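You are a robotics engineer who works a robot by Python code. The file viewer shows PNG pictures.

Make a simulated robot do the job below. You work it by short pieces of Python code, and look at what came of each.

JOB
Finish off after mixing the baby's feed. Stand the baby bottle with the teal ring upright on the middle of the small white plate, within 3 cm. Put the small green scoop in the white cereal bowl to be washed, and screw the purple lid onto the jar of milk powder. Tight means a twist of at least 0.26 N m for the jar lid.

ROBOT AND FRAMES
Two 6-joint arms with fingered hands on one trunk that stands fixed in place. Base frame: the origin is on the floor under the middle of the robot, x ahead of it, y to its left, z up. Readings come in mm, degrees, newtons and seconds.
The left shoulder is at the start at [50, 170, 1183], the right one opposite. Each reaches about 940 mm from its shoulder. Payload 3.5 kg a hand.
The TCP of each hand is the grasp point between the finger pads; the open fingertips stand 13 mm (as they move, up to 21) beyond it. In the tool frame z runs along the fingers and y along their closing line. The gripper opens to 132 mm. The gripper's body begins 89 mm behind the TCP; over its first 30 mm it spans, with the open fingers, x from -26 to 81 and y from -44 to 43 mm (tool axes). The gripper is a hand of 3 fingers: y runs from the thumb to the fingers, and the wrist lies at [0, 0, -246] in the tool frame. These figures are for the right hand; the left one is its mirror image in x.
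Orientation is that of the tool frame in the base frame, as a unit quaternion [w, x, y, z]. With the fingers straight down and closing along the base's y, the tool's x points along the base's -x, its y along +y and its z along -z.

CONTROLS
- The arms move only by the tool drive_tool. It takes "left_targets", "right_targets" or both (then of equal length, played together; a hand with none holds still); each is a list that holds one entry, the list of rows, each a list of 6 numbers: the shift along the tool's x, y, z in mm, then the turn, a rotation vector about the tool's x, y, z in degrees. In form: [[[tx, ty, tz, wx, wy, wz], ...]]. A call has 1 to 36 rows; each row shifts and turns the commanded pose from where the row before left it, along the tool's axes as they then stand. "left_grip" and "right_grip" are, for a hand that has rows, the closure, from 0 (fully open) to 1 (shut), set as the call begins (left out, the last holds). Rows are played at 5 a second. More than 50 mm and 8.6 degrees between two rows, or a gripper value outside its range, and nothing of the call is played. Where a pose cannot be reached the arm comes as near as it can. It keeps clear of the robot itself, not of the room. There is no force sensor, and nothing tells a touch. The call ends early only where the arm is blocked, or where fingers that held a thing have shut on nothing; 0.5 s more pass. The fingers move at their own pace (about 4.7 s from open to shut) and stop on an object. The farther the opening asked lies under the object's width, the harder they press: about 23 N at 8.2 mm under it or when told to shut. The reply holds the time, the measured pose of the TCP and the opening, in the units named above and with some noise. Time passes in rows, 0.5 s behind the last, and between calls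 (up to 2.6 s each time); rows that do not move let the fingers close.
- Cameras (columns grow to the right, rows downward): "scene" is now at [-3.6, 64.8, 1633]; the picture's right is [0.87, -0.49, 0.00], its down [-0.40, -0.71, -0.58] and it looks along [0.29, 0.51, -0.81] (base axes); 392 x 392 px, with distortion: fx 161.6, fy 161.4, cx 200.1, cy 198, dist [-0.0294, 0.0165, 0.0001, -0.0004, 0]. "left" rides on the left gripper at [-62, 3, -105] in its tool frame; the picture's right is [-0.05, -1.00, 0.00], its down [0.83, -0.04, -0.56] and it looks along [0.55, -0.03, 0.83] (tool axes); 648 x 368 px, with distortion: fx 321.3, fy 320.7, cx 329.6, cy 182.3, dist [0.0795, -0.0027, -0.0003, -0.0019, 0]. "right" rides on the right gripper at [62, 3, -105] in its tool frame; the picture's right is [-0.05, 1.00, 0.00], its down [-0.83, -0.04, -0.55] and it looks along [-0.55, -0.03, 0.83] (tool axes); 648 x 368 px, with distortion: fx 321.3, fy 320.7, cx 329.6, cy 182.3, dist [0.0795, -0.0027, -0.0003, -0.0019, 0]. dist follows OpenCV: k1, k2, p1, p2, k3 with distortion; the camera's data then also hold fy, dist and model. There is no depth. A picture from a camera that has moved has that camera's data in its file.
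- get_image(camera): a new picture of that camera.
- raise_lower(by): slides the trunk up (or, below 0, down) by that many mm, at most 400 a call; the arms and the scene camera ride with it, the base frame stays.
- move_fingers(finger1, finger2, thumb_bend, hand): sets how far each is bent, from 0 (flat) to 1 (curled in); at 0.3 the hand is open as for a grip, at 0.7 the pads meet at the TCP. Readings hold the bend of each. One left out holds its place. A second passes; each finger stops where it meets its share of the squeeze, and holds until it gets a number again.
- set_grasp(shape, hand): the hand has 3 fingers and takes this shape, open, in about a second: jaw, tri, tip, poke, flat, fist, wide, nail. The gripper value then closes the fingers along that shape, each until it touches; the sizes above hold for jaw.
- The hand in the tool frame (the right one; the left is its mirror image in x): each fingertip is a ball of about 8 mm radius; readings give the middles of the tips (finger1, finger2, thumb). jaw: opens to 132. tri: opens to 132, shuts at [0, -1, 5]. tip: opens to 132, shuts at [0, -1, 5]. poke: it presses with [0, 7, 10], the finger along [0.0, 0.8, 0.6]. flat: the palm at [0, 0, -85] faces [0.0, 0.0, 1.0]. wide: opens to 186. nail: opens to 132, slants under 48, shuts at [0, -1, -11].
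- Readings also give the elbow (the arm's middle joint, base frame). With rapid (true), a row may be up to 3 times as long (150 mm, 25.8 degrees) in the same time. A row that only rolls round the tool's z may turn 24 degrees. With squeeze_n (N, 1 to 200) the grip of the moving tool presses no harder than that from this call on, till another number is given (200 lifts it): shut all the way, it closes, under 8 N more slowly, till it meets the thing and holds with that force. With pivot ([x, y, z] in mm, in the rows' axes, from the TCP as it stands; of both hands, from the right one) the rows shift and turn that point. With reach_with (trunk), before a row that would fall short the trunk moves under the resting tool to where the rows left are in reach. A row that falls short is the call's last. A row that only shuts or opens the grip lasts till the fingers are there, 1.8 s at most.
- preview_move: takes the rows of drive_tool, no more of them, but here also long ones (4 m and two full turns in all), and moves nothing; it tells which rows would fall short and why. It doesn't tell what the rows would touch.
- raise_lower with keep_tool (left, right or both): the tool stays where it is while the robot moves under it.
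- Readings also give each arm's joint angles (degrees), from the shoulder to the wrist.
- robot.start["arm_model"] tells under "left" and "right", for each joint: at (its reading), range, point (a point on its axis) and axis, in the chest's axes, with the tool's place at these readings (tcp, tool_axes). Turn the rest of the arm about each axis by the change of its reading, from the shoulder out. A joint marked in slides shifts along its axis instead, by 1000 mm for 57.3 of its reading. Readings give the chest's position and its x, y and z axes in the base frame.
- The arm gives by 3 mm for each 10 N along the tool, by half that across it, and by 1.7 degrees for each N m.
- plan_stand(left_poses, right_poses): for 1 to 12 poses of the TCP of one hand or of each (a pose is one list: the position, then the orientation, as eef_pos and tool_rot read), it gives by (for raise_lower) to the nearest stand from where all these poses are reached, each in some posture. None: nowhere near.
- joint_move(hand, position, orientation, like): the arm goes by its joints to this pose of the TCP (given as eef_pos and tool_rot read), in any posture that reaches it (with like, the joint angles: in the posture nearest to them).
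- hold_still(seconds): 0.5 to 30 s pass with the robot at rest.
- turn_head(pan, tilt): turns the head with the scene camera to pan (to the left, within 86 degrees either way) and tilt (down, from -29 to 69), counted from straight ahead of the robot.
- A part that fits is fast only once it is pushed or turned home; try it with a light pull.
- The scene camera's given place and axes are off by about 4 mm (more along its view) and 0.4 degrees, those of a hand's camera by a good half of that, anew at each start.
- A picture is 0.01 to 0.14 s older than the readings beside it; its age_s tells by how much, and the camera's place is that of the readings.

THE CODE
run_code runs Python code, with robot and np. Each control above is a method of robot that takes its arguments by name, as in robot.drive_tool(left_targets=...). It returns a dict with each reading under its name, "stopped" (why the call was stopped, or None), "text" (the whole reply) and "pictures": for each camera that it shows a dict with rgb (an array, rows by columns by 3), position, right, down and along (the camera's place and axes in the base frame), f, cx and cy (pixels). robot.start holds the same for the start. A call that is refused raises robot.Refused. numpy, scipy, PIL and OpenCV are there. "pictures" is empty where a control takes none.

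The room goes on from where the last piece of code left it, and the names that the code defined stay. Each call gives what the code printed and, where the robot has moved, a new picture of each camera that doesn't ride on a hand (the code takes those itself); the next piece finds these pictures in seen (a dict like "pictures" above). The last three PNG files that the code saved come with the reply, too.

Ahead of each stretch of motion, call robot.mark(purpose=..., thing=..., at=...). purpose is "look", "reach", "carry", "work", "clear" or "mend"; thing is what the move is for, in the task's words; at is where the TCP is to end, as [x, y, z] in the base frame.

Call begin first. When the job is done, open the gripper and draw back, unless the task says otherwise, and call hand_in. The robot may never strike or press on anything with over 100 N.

Request:
begin()

```text
The code runs in /workdir/runs/start0.
t: 0.0
left_eef_pos: [416.2, 475.4, 1104.7]
left_tool_rot: [0.001, 0.001, 1.0, 0.0]
left_gripper_width: 131.8
left_shape: jaw
left_bend: [0.3, 0.3, 0.3]
left_fingertips: [[-12.0, 74.3, 4.3], [12.3, 74.0, 5.7], [0.0, -75.8, 4.2]]
left_joint angles: [39.8, 109.6, 0.0, 4.9, 0.0, -109.5, 50.2]
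left_elbow: [340.9, 415.1, 1319.5]
right_eef_pos: [618.8, 18.5, 1217.8]
right_tool_rot: [0.001, -0.001, 1.0, -0.002]
right_gripper_width: 132.1
right_shape: jaw
right_bend: [0.3, 0.3, 0.3]
right_fingertips: [[12.5, 74.8, 5.0], [-13.2, 74.1, 4.6], [0.3, -74.9, 4.0]]
right_joint angles: [-18.3, 115.2, 0.0, 13.8, -0.1, -115.2, -71.8]
right_elbow: [533.3, -10.1, 1423.9]
trunk travel left (down, up): [-668.0, 42.0]
chest position: [0.3, 0.5, 1182.7]
chest axes: [[1.0, 0.0004, -0.0001], [-0.0004, 1.0, -0.0006], [0.0001, 0.0006, 1.0]]
head pan, tilt: [60.3, 54.4]
at 0 s; pictures: scene
```

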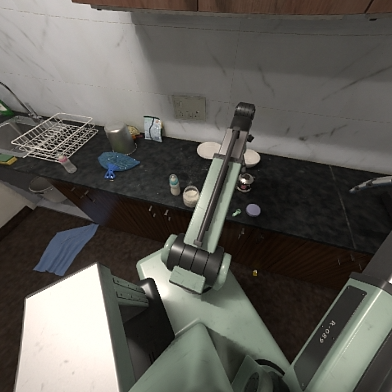

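```python
import numpy as np, cv2
from PIL import Image
print(robot.start.keys())
print(robot.start['arm_model'])
def save(p,name,s=1,crop=None):
    im=p['rgb']
    if crop: im=im[crop[1]:crop[3],crop[0]:crop[2]]
    im=cv2.resize(np.ascontiguousarray(im),None,fx=s,fy=s,interpolation=cv2.INTER_CUBIC)
    Image.fromarray(im).save(name)
P0={}
for c in ['scene','left','right']:
    r=robot.get_image(camera=c); P0[c]=r['pictures'][c]
    print({k:v for k,v in P0[c].items() if k!='rgb'})
save(P0['scene'],'s.png',6,(130,100,300,250)); save(P0['left'],'l.png',2); save(P0['right'],'r.png',2)
```

```text
dict_keys(['stopped', 'text', 't', 'left_eef_pos', 'left_tool_rot', 'left_gripper_width', 'left_shape', 'left_bend', 'left_fingertips', 'left_joint angles', 'left_elbow', 'right_eef_pos', 'right_tool_rot', 'right_gripper_width', 'right_shape', 'right_bend', 'right_fingertips', 'right_joint angles', 'right_elbow', 'trunk travel left (down, up)', 'chest position', 'chest axes', 'head pan, tilt', 'pictures', 'arm_model'])
{'left': {'at': [39.82, 109.61, 0.01, 4.85, 0.02, -109.49, 50.19], 'range': [[-107.0, 107.0], [38.0, 138.0], [0.0, 0.0], [0.0, 16.0], [-164.0, 164.0], [-115.0, 115.0], [-172.0, 172.0]], 'point': [[49.9, 169.4, -129.2], [49.9, 169.3, 0.8], [267.0, 350.2, 101.6], [342.7, 413.4, 136.8], [342.7, 413.4, 136.8], [415.1, 473.7, 170.4], [415.2, 473.8, 105.4]], 'axis': [[-0.0001, -0.0006, 1.0], [0.6404, -0.7681, -0.0004], [0.0, 0.0, 0.0], [0.7235, 0.6031, 0.336], [-0.7235, -0.6031, -0.336], [0.6403, -0.7681, -0.0001], [-0.0019, -0.0017, 1.0]], 'slides': [False, False, False, True, False, False, False], 'tcp': [415.5, 474.1, -76.0], 'tool_axes': [[-1.0, -0.0001, -0.0019], [-0.0001, 1.0, 0.0017], [0.0019, 0.0017, -1.0]]}, 'right': {'at': [-18.28, 115.24, 0.0, 13.83, -0.05,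 -115.17, -71.77], 'range': [[-107.0, 107.0], [38.0, 138.0], [0.0, 0.0], [0.0, 16.0], [-164.0, 164.0], [-115.0, 115.0], [-172.0, 172.0]], 'point': [[49.9, -170.6, -129.4], [49.9, -170.7, 0.6], [307.6, -85.6, 128.6], [532.1, -11.5, 240.1], [532.1, -11.5, 240.1], [617.9, 16.8, 282.7], [618.0, 16.8, 217.7]], 'axis': [[0.0001, 0.0006, -1.0], [0.3137, -0.9495, -0.0005], [0.0, 0.0, 0.0], [0.8589, 0.2835, 0.4266], [0.8589, 0.2835, 0.4266], [0.3134, -0.9496, 0.0003], [0.0015, 0.0002, -1.0]], 'slides': [False, False, False, True, False, False, False], 'tcp': [618.3, 16.9, 36.4], 'tool_axes': [[-1.0, -0.0006, -0.0015], [-0.0006, 1.0, 0.0002], [0.0015, 0.0002, -1.0]]}}
{'position': array([  -3.6,   64.8, 1633. ]), 'right': array([ 8.689e-01, -4.949e-01,  2.000e-04]), 'down': array([-0.4026, -0.7072, -0.5812]), 'along': array([ 0.2878,  0.505 , -0.8137]), 'f': 161.6, 'cx': 200.1, 'cy': 198.0, 'fy': 161.4, 'dist': array([-0.0294,  0.0165,  0.0001, -0.0004,  0.    ]), 'model': 'radial', 'age_s': 0.029}
{'position': array([ 477.5,  479.4, 1209.9]), 'right': array([ 5.240e-02, -9.986e-01,  8.000e-04]), 'down': array([-0.8317, -0.0433,  0.5536]), 'along': array([-0.5529, -0.0297, -0.8328]), 'f': 321.3, 'cx': 329.6, 'cy': 182.3, 'fy': 320.7, 'dist': array([ 0.0795, -0.0027, -0.0003, -0.0019,  0.    ]), 'model': 'radial', 'age_s': 0.041}
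{'position': array([ 555.7,   21.2, 1322.7]), 'right': array([ 0.052 ,  0.9986, -0.001 ]), 'down': array([ 0.8297, -0.0426,  0.5566]), 'along': array([ 0.5558, -0.0298, -0.8307]), 'f': 321.3, 'cx': 329.6, 'cy': 182.3, 'fy': 320.7, 'dist': array([ 0.0795, -0.0027, -0.0003, -0.0019,  0.    ]), 'model': 'radial', 'age_s': 0.046}
at 0 s; pictures: s.png, l.png, r.png
```

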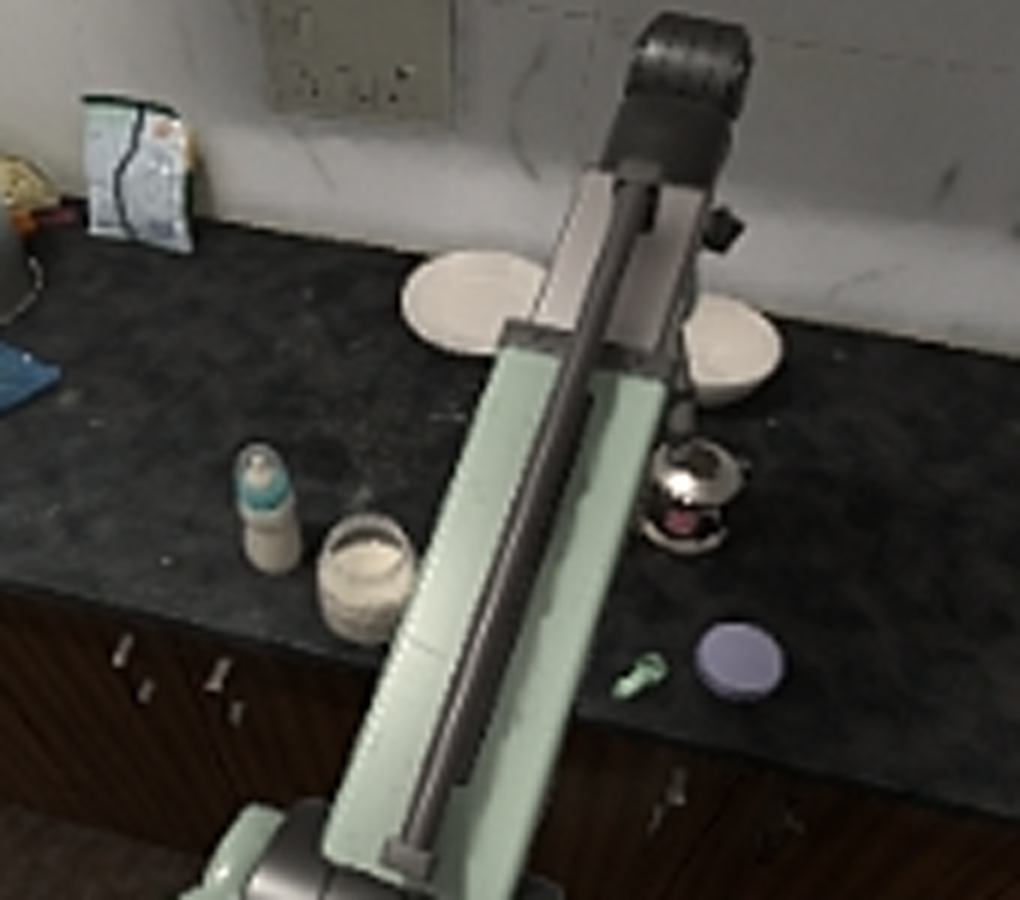

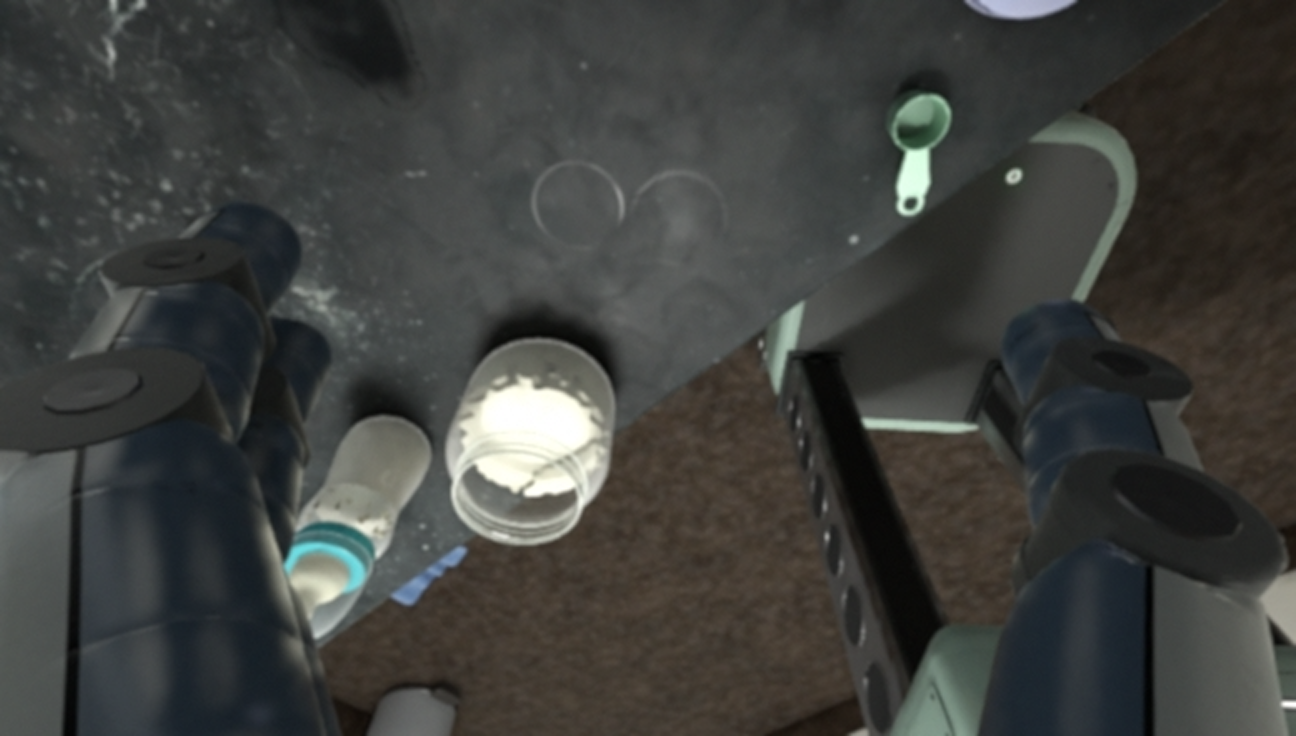

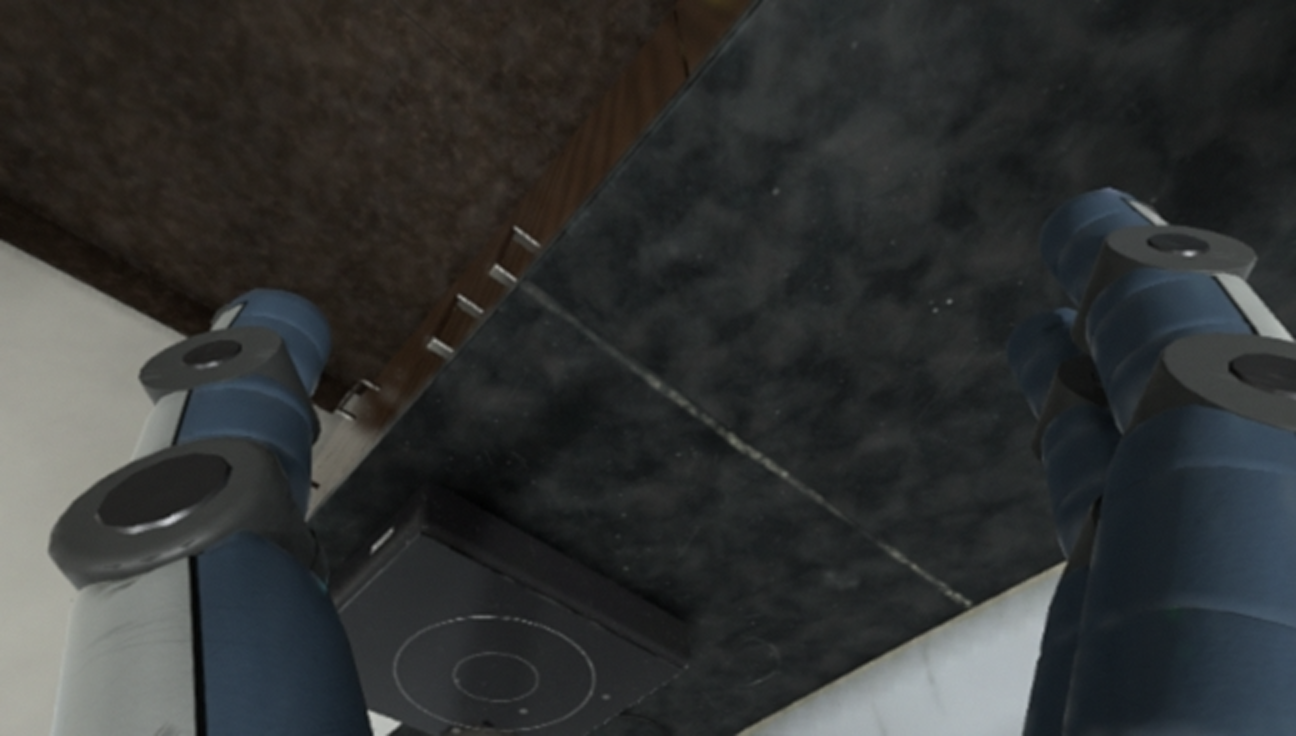

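```python
from scipy.spatial.transform import Rotation as Rot
from scipy.optimize import least_squares
np.set_printoptions(precision=1,suppress=True,linewidth=150)
def Kd(p): return np.array([[p['f'],0,p['cx']],[0,p['fy'],p['cy']],[0,0,1.]]),np.array(p['dist'],float)
def RC(p): return np.array([p['right'],p['down'],p['along']],float).T
def ray(p,u,v):
    K,d=Kd(p); n=cv2.undistortPointsIter(np.array([[[u,v]]],float),K,d,None,None,(3,50,1e-9))[0,0]
    r=RC(p)@np.array([n[0],n[1],1]); return np.array(p['position'],float),r/np.linalg.norm(r)
def atz(p,u,v,z):
    o,r=ray(p,u,v); return o+r*(z-o[2])/r[2]
def proj(p,X):
    X=np.atleast_2d(X).astype(float); K,d=Kd(p)
    Xc=(X-p['position'])@RC(p)
    return cv2.projectPoints(Xc,np.zeros(3),np.zeros(3),K,d)[0][:,0]
def tri(*obs):
    A=np.zeros((3,3));b=np.zeros(3);rs=[]
    for p,u,v in obs:
        o,r=ray(p,u,v);M=np.eye(3)-np.outer(r,r);A+=M;b+=M@o;rs.append((o,M))
    X=np.linalg.solve(A,b);return X,[round(float(np.linalg.norm(M@(X-o))),1) for o,M in rs]
S=P0['scene'];L=P0['left'];Rr=P0['right']
sc=lambda u,v:(130+(u+.5)/6-.5,100+(v+.5)/6-.5)
h=lambda u,v:((u+.5)/2-.5,(v+.5)/2-.5)
print('scoop cup',tri((S,*sc(650,666)),(L,*h(921,121))))
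print('scoop end',tri((S,*sc(619,691)),(L,*h(909,204))))
print('jar rim',tri((S,*sc(367,547)),(L,*h(517,497))))
print('teal',tri((S,*sc(262,484)),(L,*h(322,571))))
save(S,'s.png',3); save(L,'l.png',5,(130,150,330,340)); save(L,'l2.png',8,(420,0,560,120))
```

```text
scoop cup (array([403.3, 353.3, 881.3]), [5.5, 5.5])
scoop end (array([363.1, 346.7, 880.4]), [4.8, 4.8])
jar rim (array([216.4, 546.5, 956.5]), [3.4, 3.4])
teal (array([163.6, 655.2, 964.3]), [2.2, 2.2])
at 0 s; pictures: s.png, l.png, l2.png
```

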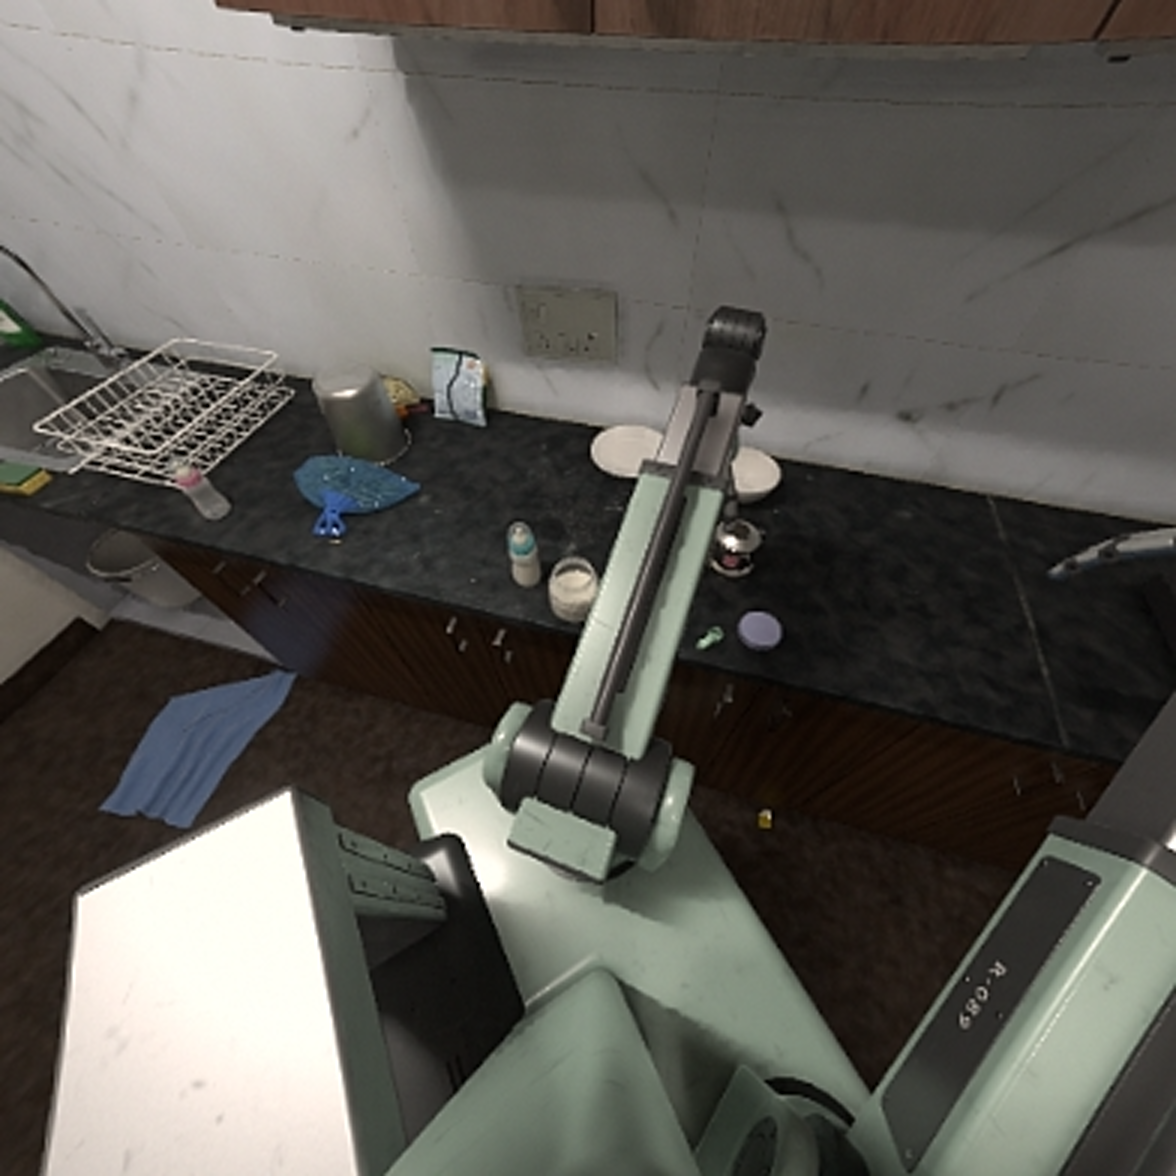

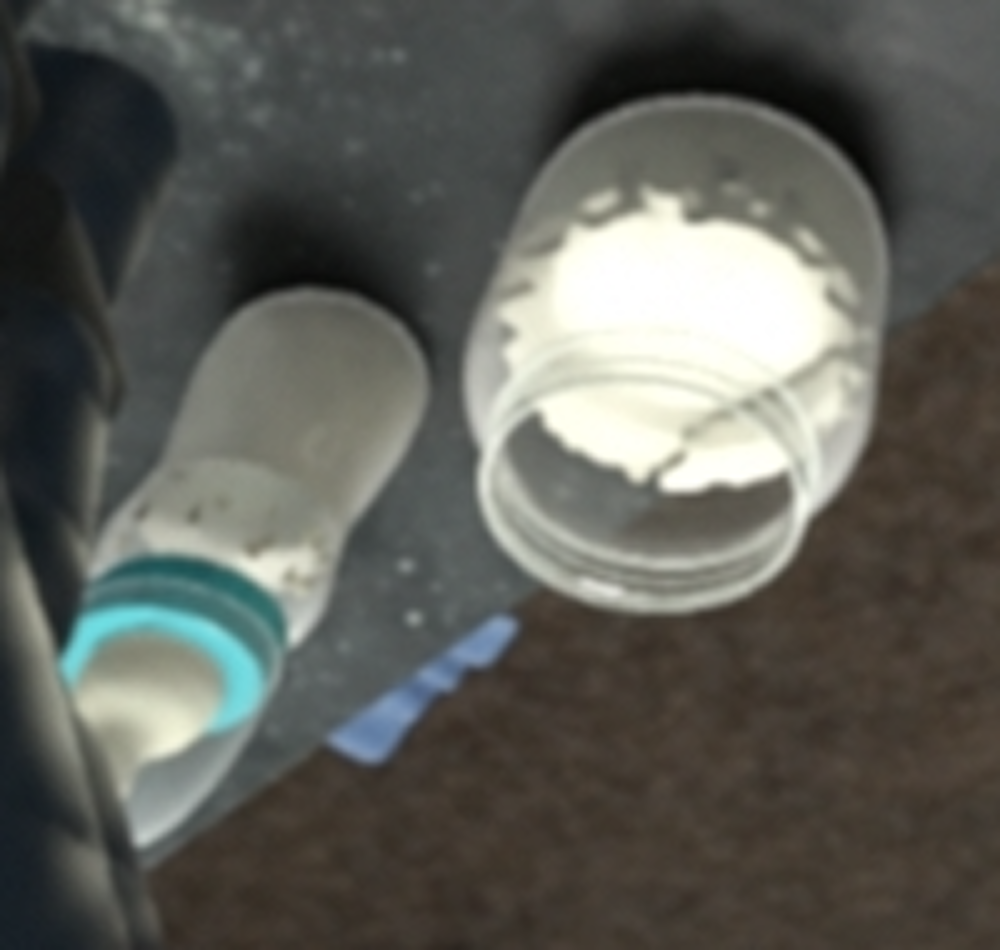

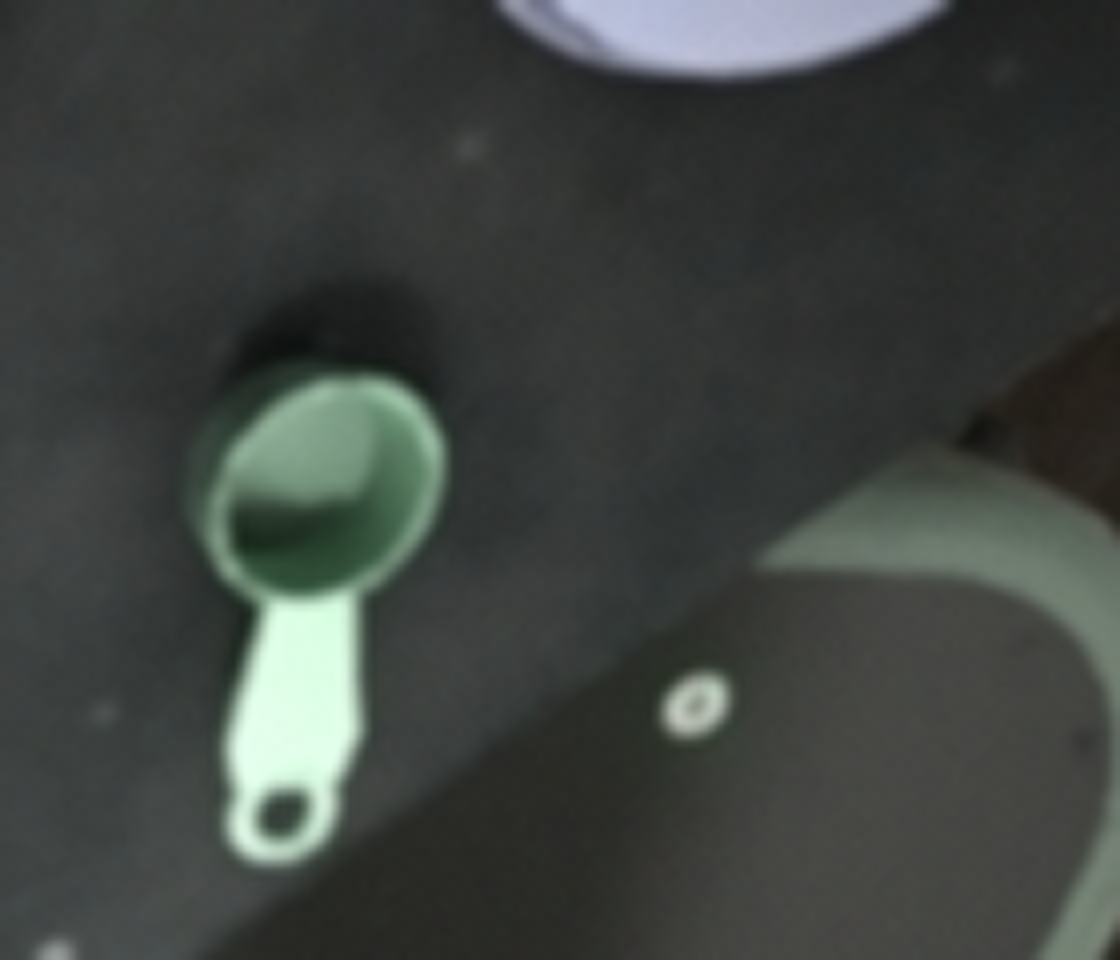

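```python
def avgimg(c,n=6):
    ps=[robot.get_image(camera=c)['pictures'][c] for i in range(n)]
    p=dict(ps[-1]); p['rgb']=np.mean([q['rgb'].astype(float) for q in ps],0).round().astype(np.uint8)
    for k in ['position','right','down','along']: p[k]=np.mean([q[k] for q in ps],0)
    return p
S=avgimg('scene');L=avgimg('left');Rr=avgimg('right')
print(S['position'],L['position'],Rr['position'])
s3=lambda u,v:((u+.5)/3-.5,(v+.5)/3-.5)
eL=[h(1225,2),h(1030,140),h(618,428),h(465,543),h(322,642)]
eR=[h(757,5),h(545,252),h(455,355),h(315,510)]
eS=[sc(0,583),sc(380,667),sc(580,715),sc(1010,815)]
for z in [840,850,860,870,880]:
    pts=[np.array([atz(p,*e,z)[:2] for e in es]) for p,es in [(L,eL),(Rr,eR),(S,eS)]]
    al=np.vstack(pts[:1]);c=al.mean(0);n=np.linalg.svd(al-c)[2][1];n*=np.sign(n[0])
    print(z,np.degrees(np.arctan2(n[1],n[0])),[(q@n) for q in pts])
def top(p,z,x0,x1,y0,y1,s,name,grid=50,gam=1):
    # image up=+x, left=+y
    xs=np.arange(x1,x0,-1/s);ys=np.arange(y1,y0,-1/s)
    Y,X=np.meshgrid(ys,xs);Pn=np.stack([X,Y,np.full_like(X,z)],-1).reshape(-1,3)
    Xc=(Pn-p['position'])@RC(p);x=Xc[:,0]/Xc[:,2];y=Xc[:,1]/Xc[:,2];k1,k2,p1,p2,k3=p['dist'];r2=x*x+y*y;f=1+k1*r2+k2*r2*r2
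    u=(x*f+2*p1*x*y+p2*(r2+2*x*x))*p['f']+p['cx'];v=(y*f+p1*(r2+2*y*y)+2*p2*x*y)*p['fy']+p['cy']
    u[Xc[:,2]<=0]=-10
    im=cv2.remap(p['rgb'],u.reshape(X.shape).astype(np.float32),v.reshape(X.shape).astype(np.float32),cv2.INTER_CUBIC)
    im=(255*(im/255.)**gam).astype(np.uint8)
    for x in np.arange(np.ceil(x0/grid)*grid,x1,grid):
        for y in np.arange(np.ceil(y0/grid)*grid,y1,grid):
            cv2.drawMarker(im,(int((y1-y)*s),int((x1-x)*s)),(255,255,0),0,5,1)
        cv2.putText(im,str(int(x)),(0,int((x1-x)*s)),0,.4,(255,0,0))
    for y in np.arange(np.ceil(y0/grid)*grid,y1,grid): cv2.putText(im,str(int(y)),(int((y1-y)*s),12),0,.4,(255,0,0))
    Image.fromarray(im).save(name)
top(S,860,0,950,0,1100,1,'top.png',gam=.7)
```

```text
[  -3.6   64.8 1633. ] [ 477.5  479.4 1209.9] [ 555.7   21.2 1322.7]
840 44.61413862899893 [array([468.7, 468.5, 471.2, 466.8, 469.3]), array([485.8, 486.1, 487. , 487.5]), array([480.9, 490.9, 491.6, 495.4])]
850 44.61413862899893 [array([474.3, 474.1, 476.7, 472.5, 474.9]), array([484.2, 484.6, 485.4, 485.9]), array([475.3, 485.3, 485.9, 489.7])]
860 44.614138628998916 [array([479.9, 479.7, 482.3, 478.2, 480.5]), array([482.7, 483. , 483.8, 484.3]), array([469.8, 479.6, 480.2, 484. ])]
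870 44.61413862899893 [array([485.5, 485.4, 487.9, 483.9, 486.1]), array([481.1, 481.4, 482.2, 482.7]), array([464.3, 474. , 474.6, 478.3])]
880 44.614138628998916 [array([491.2, 491. , 493.4, 489.5, 491.7]), array([479.5, 479.9, 480.7, 481.1]), array([458.8, 468.3, 468.9, 472.6])]
at 0 s; pictures: top.png
```

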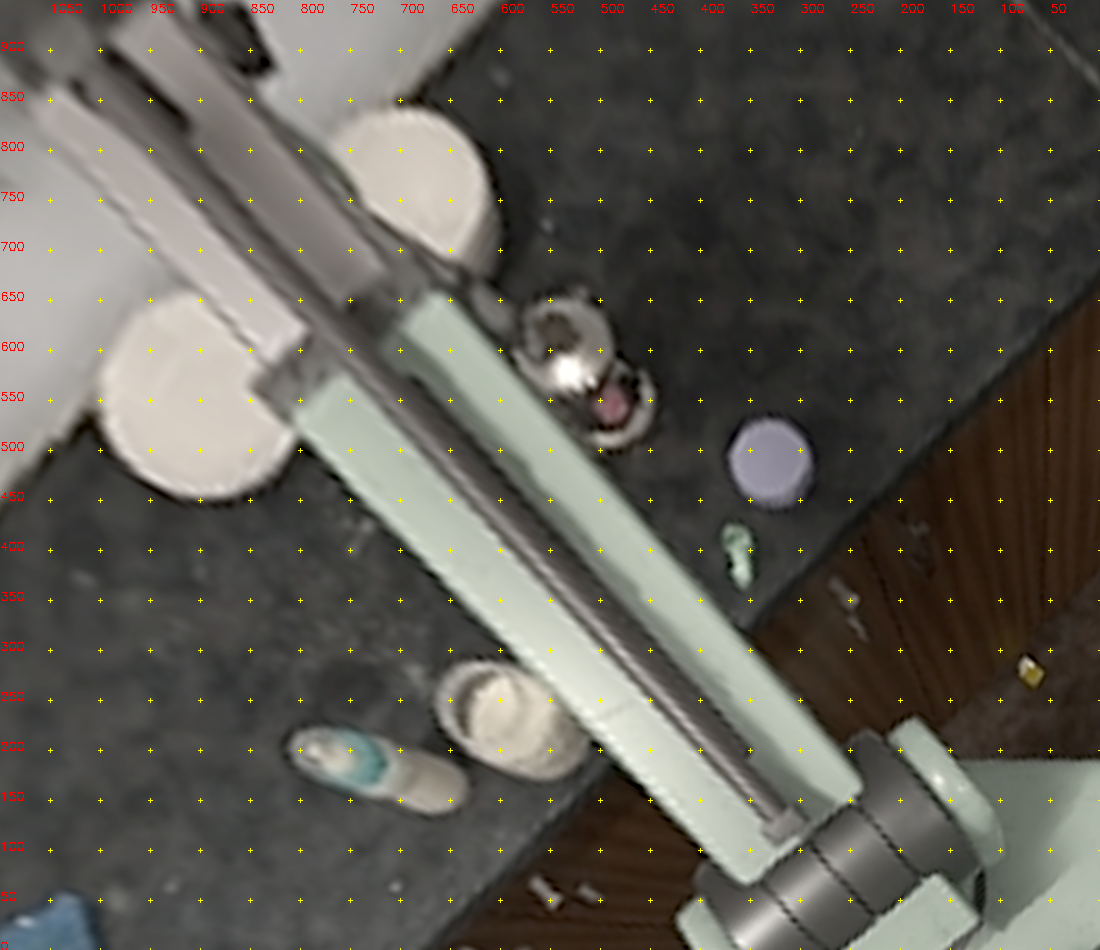

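```python
def circ(c,r,n=200):
    a=np.linspace(0,2*np.pi,n);return np.stack([c[0]+r*np.cos(a),c[1]+r*np.sin(a),np.full(n,c[2])],1)
def overlay(p,name,s,crop,curves,gam=1):
    if crop is None: crop=(0,0,p['rgb'].shape[1],p['rgb'].shape[0])
    im=p['rgb'][crop[1]:crop[3],crop[0]:crop[2]]
    im=cv2.resize(np.ascontiguousarray(im),None,fx=s,fy=s,interpolation=cv2.INTER_CUBIC)
    im=(255*(im/255.)**gam).astype(np.uint8)
    cols=[(255,0,0),(0,255,0),(0,128,255),(255,255,0),(255,0,255),(0,255,255)]
    for i,c in enumerate(curves):
        uv=(proj(p,c)-crop[:2]+.5)*s-.5
        if len(uv)==1: cv2.drawMarker(im,tuple(uv[0].round().astype(int).tolist()),cols[i%6],0,12,1)
        else: cv2.polylines(im,[uv.round().astype(np.int32)],False,cols[i%6],1)
    Image.fromarray(im).save(name)
def un(crop,s): return lambda u,v:(crop[0]+(u+.5)/s-.5,crop[1]+(v+.5)/s-.5)
def fitc(p,pts,z):
    Q=np.array([atz(p,*q,z)[:2] for q in pts])
    r=least_squares(lambda x:np.linalg.norm(Q-x[:2],axis=1)-x[2],[*Q.mean(0),30]);return r.x,round(float(np.std(r.fun)),2)
f=un((130,150),5)
rim=[f(*q) for q in [(478,490),(500,555),(560,595),(650,615),(740,595),(795,545),(808,495),(775,425),(700,380),(620,368),(540,392),(495,440)]]
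for z in [945,955,965]: print('rim',z,fitc(L,rim,z))
jb=[f(*q) for q in [(530,200),(570,145),(630,105),(700,92),(780,110),(850,165),(887,250)]]
for z in [863,868]: print('jar base',z,fitc(L,jb,z))
bb=[f(*q) for q in [(215,335),(255,298),(310,285),(370,298),(415,335),(430,380)]]
for z in [863,868]: print('bottle base',z,fitc(L,bb,z))
tl=[f(*q) for q in [(90,585),(130,560),(180,555),(240,572),(280,610),(288,640)]]
for z in [945,955,965]: print('teal low',z,fitc(L,tl,z))
tt=[f(*q) for q in [(65,650),(100,615),(160,602),(220,620),(255,655),(263,690),(240,725)]]
for z in [955,965,975]: print('teal top',z,fitc(L,tt,z))
save(S,'s.png',20,(160,165,210,215))
```

```text
rim 945 (array([205.5, 546. ,  37.9]), 1.19)
rim 955 (array([215.8, 543.5,  36.5]), 1.15)
rim 965 (array([226., 541.,  35.]), 1.1)
jar base 863 (array([217.2, 542.8,  46.8]), 0.78)
jar base 868 (array([221. , 541.9,  46.2]), 0.77)
bottle base 863 (array([170.2, 650.5,  28.3]), 0.64)
bottle base 868 (array([174.6, 648. ,  27.9]), 0.63)
teal low 945 (array([161.8, 654.6,  22.3]), 0.23)
teal low 955 (array([173.7, 648. ,  21.5]), 0.22)
teal low 965 (array([185.6, 641.4,  20.6]), 0.21)
teal top 955 (array([156.8, 655.9,  22.1]), 0.92)
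teal top 965 (array([169.4, 648.9,  21.2]), 0.89)
teal top 975 (array([182. , 642. ,  20.4]), 0.85)
at 0 s; pictures: s.png
```

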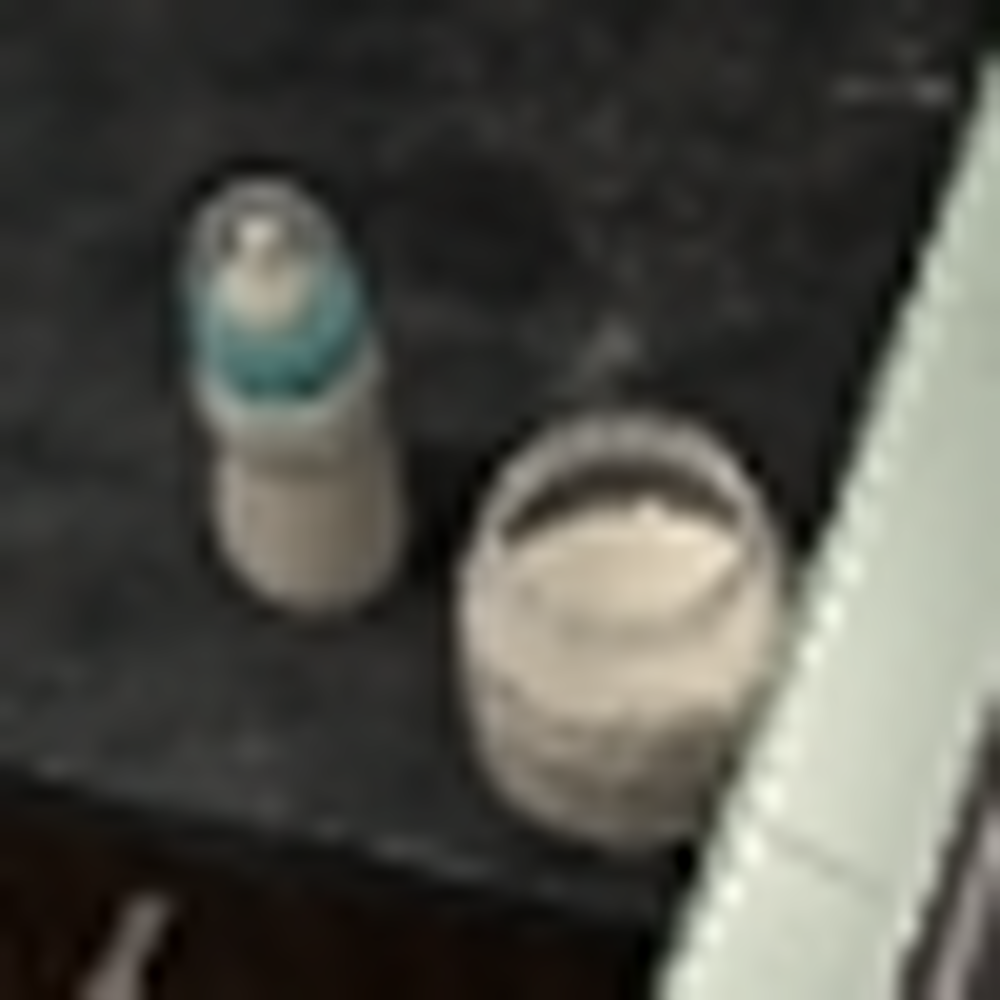

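```python
B=np.array([169,650.]);J=np.array([216,544.])
overlay(S,'s.png',20,(160,165,210,215),[circ([*B,863],28),circ([*B,952],22),circ([*B,965],22),[[*B,1005]],circ([*J,863],47),circ([*J,955],36.5)])
AM=robot.start['arm_model']
def Tool(yaw,pitch,roll=0):
    # z: heading yaw, pitched down by pitch; roll 0: left-hand camera (-x) on top, y horizontal
    y_,p_=np.radians([yaw,pitch]);z=np.array([np.cos(y_)*np.cos(p_),np.sin(y_)*np.cos(p_),-np.sin(p_)])
    y=np.array([-np.sin(y_),np.cos(y_),0]);x=np.cross(y,z)
    return np.stack([x,y,z],1)@Rot.from_euler('z',roll,degrees=True).as_matrix()
def fk(hand,q,cz=1182.7):
    m=AM[hand];p=np.array(m['tcp'],float);R=np.array(m['tool_axes']).T
    for i in reversed(range(7)):
        d=q[i]-m['at'][i];a=np.array(m['axis'][i]);o=np.array(m['point'][i])
        if np.linalg.norm(a)==0: continue
        a=a/np.linalg.norm(a)
        if m['slides'][i]: p=p+a*d*1000/57.3
        else:
            Q=Rot.from_rotvec(a*np.radians(d)).as_matrix();p=o+Q@(p-o);R=Q@R
    return p+[0,0,cz],R
def ik(hand,p,R,q0,cz=1182.7):
    idx=[0,1,3,4,5,6]
    def full(x): q=np.zeros(7);q[idx]=x;return q
    def res(x):
        pp,RR=fk(hand,full(x),cz);return np.r_[pp-p,300*Rot.from_matrix(RR@R.T).as_rotvec()]
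    r=least_squares(res,np.array(q0,float)[idx]);return full(r.x)
def q2R(q): return Rot.from_quat([q[1],q[2],q[3],q[0]]).as_matrix()
def R2q(R): q=Rot.from_matrix(R).as_quat();return [float(q[3]),*map(float,q[:3])]
print(Tool(0,90))
q0=robot.start['left_joint angles']
for pitch in [20,30,40]:
  for yaw in [0,10,20]:
    print('bottle',pitch,yaw,ik('left',np.array([*B,925]),Tool(yaw,pitch),[90,80,0,3,-60,-90,0]))
  for yaw in [40,55]:
    print('plate',pitch,yaw,ik('left',np.array([540,880,932]),Tool(yaw,pitch),[60,80,0,13,-20,-30,0]))
```

```text
[[-1.  0.  0.]
 [ 0.  1.  0.]
 [-0.  0. -1.]]
bottle 20 0 [103.2  70.5   0.    5.9  66.7 -95.1 -22.8]
bottle 20 10 [103.9  69.    0.    3.8  69.9 -86.4 -21.1]
bottle 20 20 [103.8  67.1   0.    1.6  73.5 -76.9 -19.9]
plate 20 40 [ 60.9  75.4   0.   14.   71.8 -20.7  11.9]
plate 20 55 [55.6 75.2  0.  13.4  5.8 -5.2 84. ]
bottle 30 0 [101.1  74.5   0.    5.   58.2 -91.6 -18.9]
bottle 30 10 [101.6  73.3   0.    3.   60.7 -83.1 -15.3]
bottle 30 20 [101.3  71.9   0.    1.   63.1 -73.8 -11.8]
plate 30 40 [ 60.3  79.    0.   14.5  41.9 -26.8  40.8]
plate 30 55 [ 55.5  78.8   0.   13.9   1.5 -18.8  88.3]
bottle 40 0 [ 98.2  78.3   0.    4.3  49.3 -88.7 -14.2]
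bottle 40 10 [ 98.5  77.5   0.    2.5  50.8 -80.9  -8.7]
bottle 40 20 [ 98.   76.6   0.    0.7  51.9 -72.3  -2.8]
plate 40 40 [ 59.6  82.2   0.   15.4  25.5 -36.7  56.2]
plate 40 55 [ 55.5  82.1   0.   14.9   0.8 -32.2  89. ]
at 0 s; pictures: s.png
```

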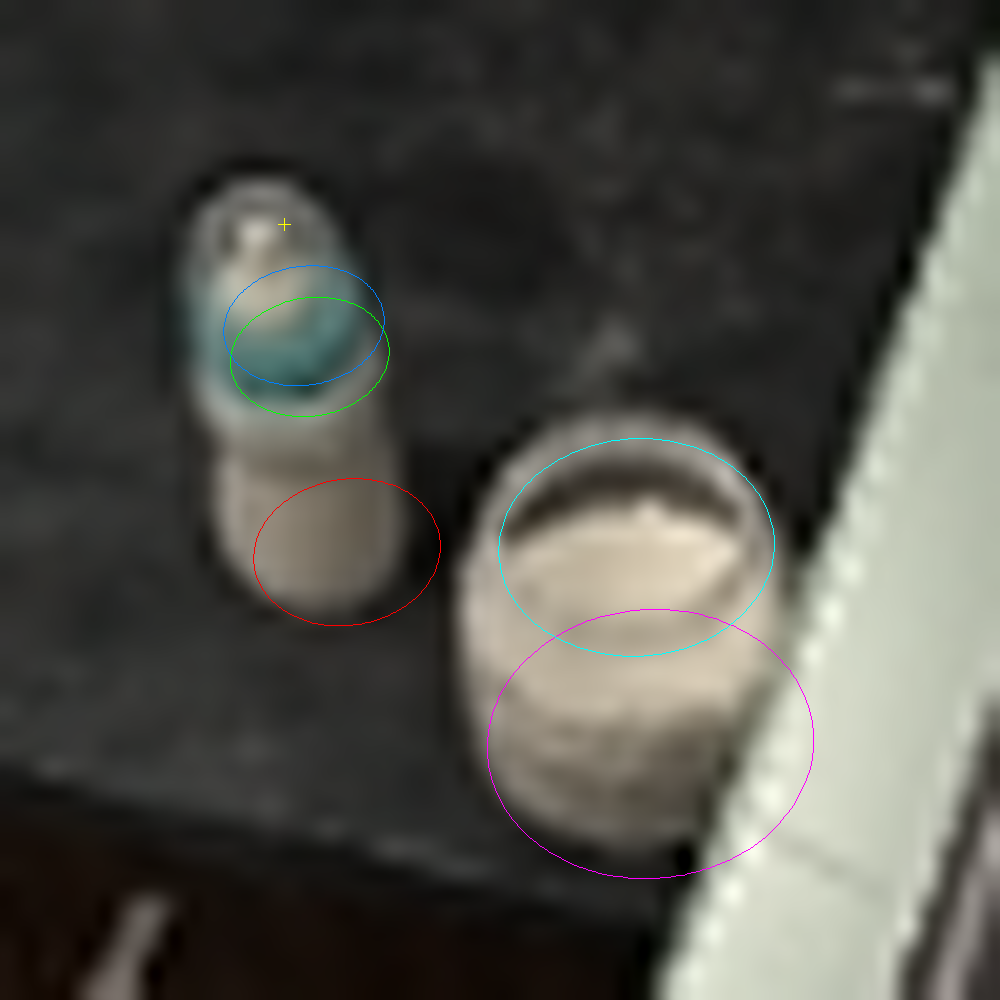

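```python
from scipy.spatial.transform import Slerp
from scipy.ndimage import gaussian_filter1d
def meas(hand,n=6):
    rs=[robot.get_image(camera='scene') for i in range(n)]
    p=np.array([r[hand+'_eef_pos'] for r in rs]);R=Rot.from_matrix([q2R(r[hand+'_tool_rot']) for r in rs]).mean().as_matrix()
    return p.mean(0),R,rs[-1]
r=robot.get_image(camera='scene');print(r['text'])
def path(start,wps,step=30,astep=6.5,blend=25,ease=True,n=None):
    ps=np.array([start[0]]+[w[0] for w in wps],float);Rs=Rot.from_matrix([start[1]]+[w[1] for w in wps])
    d=[max(np.linalg.norm(ps[i+1]-ps[i]),np.degrees((Rs[i].inv()*Rs[i+1]).magnitude())*step/astep,1e-3) for i in range(len(wps))]
    s=np.r_[0,np.cumsum(d)];N=600;ss=np.linspace(0,s[-1],N)
    P=np.stack([np.interp(ss,s,ps[:,k]) for k in range(3)],1);Q=Slerp(s,Rs)(np.clip(ss,0,s[-1])).as_quat()
    for i in range(1,N):
        if Q[i]@Q[i-1]<0:Q[i]*=-1
    X=np.c_[P,Q]
    if len(wps)>1 and blend>0:
        Xp=np.vstack([2*X[0]-X[:0:-1],X,2*X[-1]-X[-2::-1]]);X=gaussian_filter1d(Xp,blend/(s[-1]/N),axis=0)[N-1:2*N-1]
    if n is None: n=int(np.ceil(s[-1]/step+(2 if ease else 0)))
    w=np.ones(n)
    if ease: w=np.minimum(1,np.minimum(np.arange(1,n+1),np.arange(n,0,-1))/3.)
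    t=np.cumsum(w)/w.sum()*s[-1]
    Y=np.stack([np.interp(t,ss,X[:,k]) for k in range(7)],1)
    return [(y[:3],Rot.from_quat(y[3:]).as_matrix()) for y in Y]
def torows(start,poses):
    p,R=start;rows=[]
    for p2,R2 in poses:
        rows.append([*map(float,R.T@(p2-p)),*map(float,np.degrees(Rot.from_matrix(R.T@R2).as_rotvec()))]);p,R=p2,R2
    return rows
def chk(hand,poses,q=None,cz=None,every=1):
    q=last[hand+'_joint angles'] if q is None else q;cz=cz or last['chest position'][2];rg=np.array(AM[hand]['range'])
    for i,(p,R) in enumerate(poses):
        q=ik(hand,p,R,q,cz);bad=((q<rg[:,0]-.01)|(q>rg[:,1]+.01)).any()
        if bad or i%every==0 or i==len(poses)-1: print(i,p,q,'LIMIT' if bad else '')
    return q
last=robot.start
cmd={}
for hnd in ['left','right']:
    try: p,R,_=meas(hnd,10)
    except Exception as e: print(e);p,R=np.array(last[hnd+'_eef_pos']),q2R(last[hnd+'_tool_rot'])
    cmd[hnd]=(p,R);print(p,np.round(R2q(R),4).tolist())
RB=Tool(10,22);dB=np.array([np.cos(np.radians(10)),np.sin(np.radians(10)),0])
pl=path(cmd['left'],[(np.array([*B,1040])-12*dB,RB)])
chk('left',pl)
print(robot.preview_move(left_targets=[torows(cmd['left'],pl)])['text'])
```

```text
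taken
'left_eef_pos'
[ 416.2  475.4 1104.7] [0.001, 0.001, 1.0, 0.0]
'right_eef_pos'
[ 618.8   18.5 1217.8] [0.001, -0.001, 1.0, -0.002]
0 [ 408.4  480.6 1102.7] [  41.7  109.5    0.     4.3    1.4 -107.8   48.9] 
1 [ 392.7  491.1 1098.8] [  45.3  109.6    0.     3.3    4.2 -104.8   46.6] 
2 [ 369.1  506.8 1092.9] [  51.3  109.4    0.     1.8    9.  -100.5   42.6] 
3 [ 345.6  522.4 1087.1] [ 57.8 108.6   0.    0.6  14.6 -96.5  37.8] 
4 [ 322.   538.1 1081.2] [ 64.6 107.    0.   -0.4  20.9 -93.1  32.3] LIMIT
5 [ 298.5  553.8 1075.3] [ 71.6 104.8   0.   -1.   27.7 -90.3  26.2] LIMIT
6 [ 274.9  569.5 1069.4] [ 78.5 101.9   0.   -1.3  34.9 -88.5  19.7] LIMIT
7 [ 251.4  585.2 1063.5] [ 85.1  98.5   0.   -1.2  42.1 -87.5  13.1] LIMIT
8 [ 227.8  600.9 1057.6] [ 91.1  94.8   0.   -0.8  49.  -87.6   6.8] LIMIT
9 [ 204.3  616.5 1051.8] [ 96.4  91.    0.   -0.1  55.6 -88.5   1.1] LIMIT
10 [ 180.7  632.2 1045.9] [101.1  87.2   0.    0.9  61.8 -90.1  -3.8] 
11 [ 165.   642.7 1042. ] [103.8  84.7   0.    1.7  65.7 -91.5  -6.6] 
12 [ 157.2  647.9 1040. ] [105.   83.5   0.    2.1  67.6 -92.2  -7.8] 
left hand would fall short: row 5, 6, 7, 8, 9, 10, 12 (row 5: joint 3 at its end (1 is at the shoulder); short by 20.0 mm and 4.0 degrees; another posture of the arm reaches the last pose; with reach_with the robot looks for a place from which the rows are in reach)
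left fingertips at the last pose, as now bent (base frame): [[152.0, 721.0, 1052.0], [143.0, 720.0, 1029.0], [173.0, 574.0, 1041.0]]
at 0 s; pictures: scene
```

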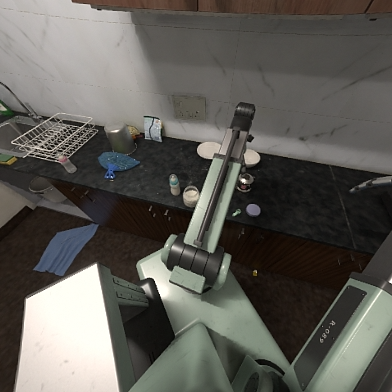

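```python
def mid(a,b,t=.5,off=(0,0,0)):
    return (a[0]*(1-t)+b[0]*t+np.array(off),Slerp([0,1],Rot.from_matrix([a[1],b[1]]))(t).as_matrix())
RB=Tool(10,25)
H=(np.array([*B,1040])-8*dB,RB)
pl=path(cmd['left'],[mid(cmd['left'],H,.5,(15,60,10)),H],blend=50)
chk('left',pl,every=2)
pl2=path(H,[(np.array([*B,915]),RB)])
chk('left',pl+pl2,every=100)
print(robot.preview_move(left_targets=[torows(cmd['left'],pl+pl2)])['text'])
```

```text
0 [ 410.5  482.8 1103.6] [  41.5  109.4    0.     4.6    1.1 -108.    48.9] 
2 [ 382.2  519.7 1097.9] [  50.1  109.2    0.     3.3    7.1 -102.    43.1] 
4 [ 347.7  563.  1090.9] [ 60.8 107.5   0.    2.4  16.1 -95.5  35.1] 
6 [ 310.   600.7 1082.4] [ 71.7 104.3   0.    1.9  26.9 -90.4  26. ] 
8 [ 265.   625.  1070.5] [ 82.8  99.4   0.    1.3  39.5 -87.4  15.5] 
10 [ 213.9  638.4 1055.7] [ 94.   92.6   0.    1.2  52.8 -87.7   4. ] 
12 [ 169.9  646.9 1042.6] [102.3  86.3   0.    1.8  62.9 -90.6  -4.6] 
13 [ 161.1  648.6 1040. ] [103.9  85.    0.    2.   64.7 -91.4  -6.1] 
0 [ 410.5  482.8 1103.6] [  41.5  109.4    0.     4.6    1.1 -108.    48.9] 
20 [169. 650. 915.] [102.9  70.    0.    3.6  65.5 -84.2 -19.3] 
every row is in reach
left fingertips at the last pose, as now bent (base frame): [[164.0, 724.0, 926.0], [154.0, 722.0, 904.0], [185.0, 576.0, 915.0]]
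at 0 s; pictures: scene
```

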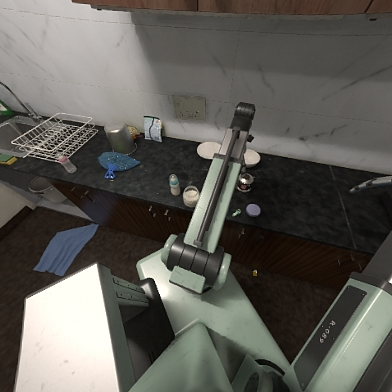

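```python
def go(hand,poses,grip=None,extra=0,**kw):
    global last
    rows=torows(cmd[hand],poses)+[[0.]*6]*extra
    a={hand+'_targets':[rows]}
    if grip is not None:a[hand+'_grip']=grip
    r=robot.drive_tool(**a,**kw);last=r
    if poses: cmd[hand]=poses[-1]
    rep(hand);return r
def rep(hand):
    r=last;p=np.array(r[hand+'_eef_pos']);R=q2R(r[hand+'_tool_rot'])
    print(hand,'t',r['t'],'stopped',r['stopped'],'pos',p,'err',p-cmd[hand][0],'rot err',np.round(np.degrees(Rot.from_matrix(R@cmd[hand][1].T).as_rotvec()),2).tolist(),'w',r[hand+'_gripper_width'],'bend',r[hand+'_bend'],'tips',r[hand+'_fingertips'],'q',r[hand+'_joint angles'],'chest',r['chest position'])
robot.mark(purpose='reach',thing='baby bottle with the teal ring',at=[169,650,915])
r=go('left',pl,grip=.35)
L1=avgimg('left');S1=avgimg('scene')
overlay(L1,'l.png',2,None,[circ([*B,863],28),circ([*B,952],22),circ([*B,965],22),[[*B,1005]],circ([*J,863],47),circ([*J,955],36.5)])
save(S1,'s.png',6,(130,100,300,250))
```

```text
left t 4.1 stopped None pos [ 159.5  648.  1041.5] err [-1.6 -0.6  1.5] rot err [0.25, -0.06, 0.08] w 85.2 bend [0.44, 0.44, 0.45] tips [[-11.1, 51.2, 5.6], [11.7, 50.6, 6.1], [0.0, -52.4, 3.9]] q [104.0, 85.2, 0.0, 1.8, 64.8, -91.3, -6.2] chest [-0.2, 0.7, 1182.7]
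at 4 s; pictures: scene, l.png, s.png
```

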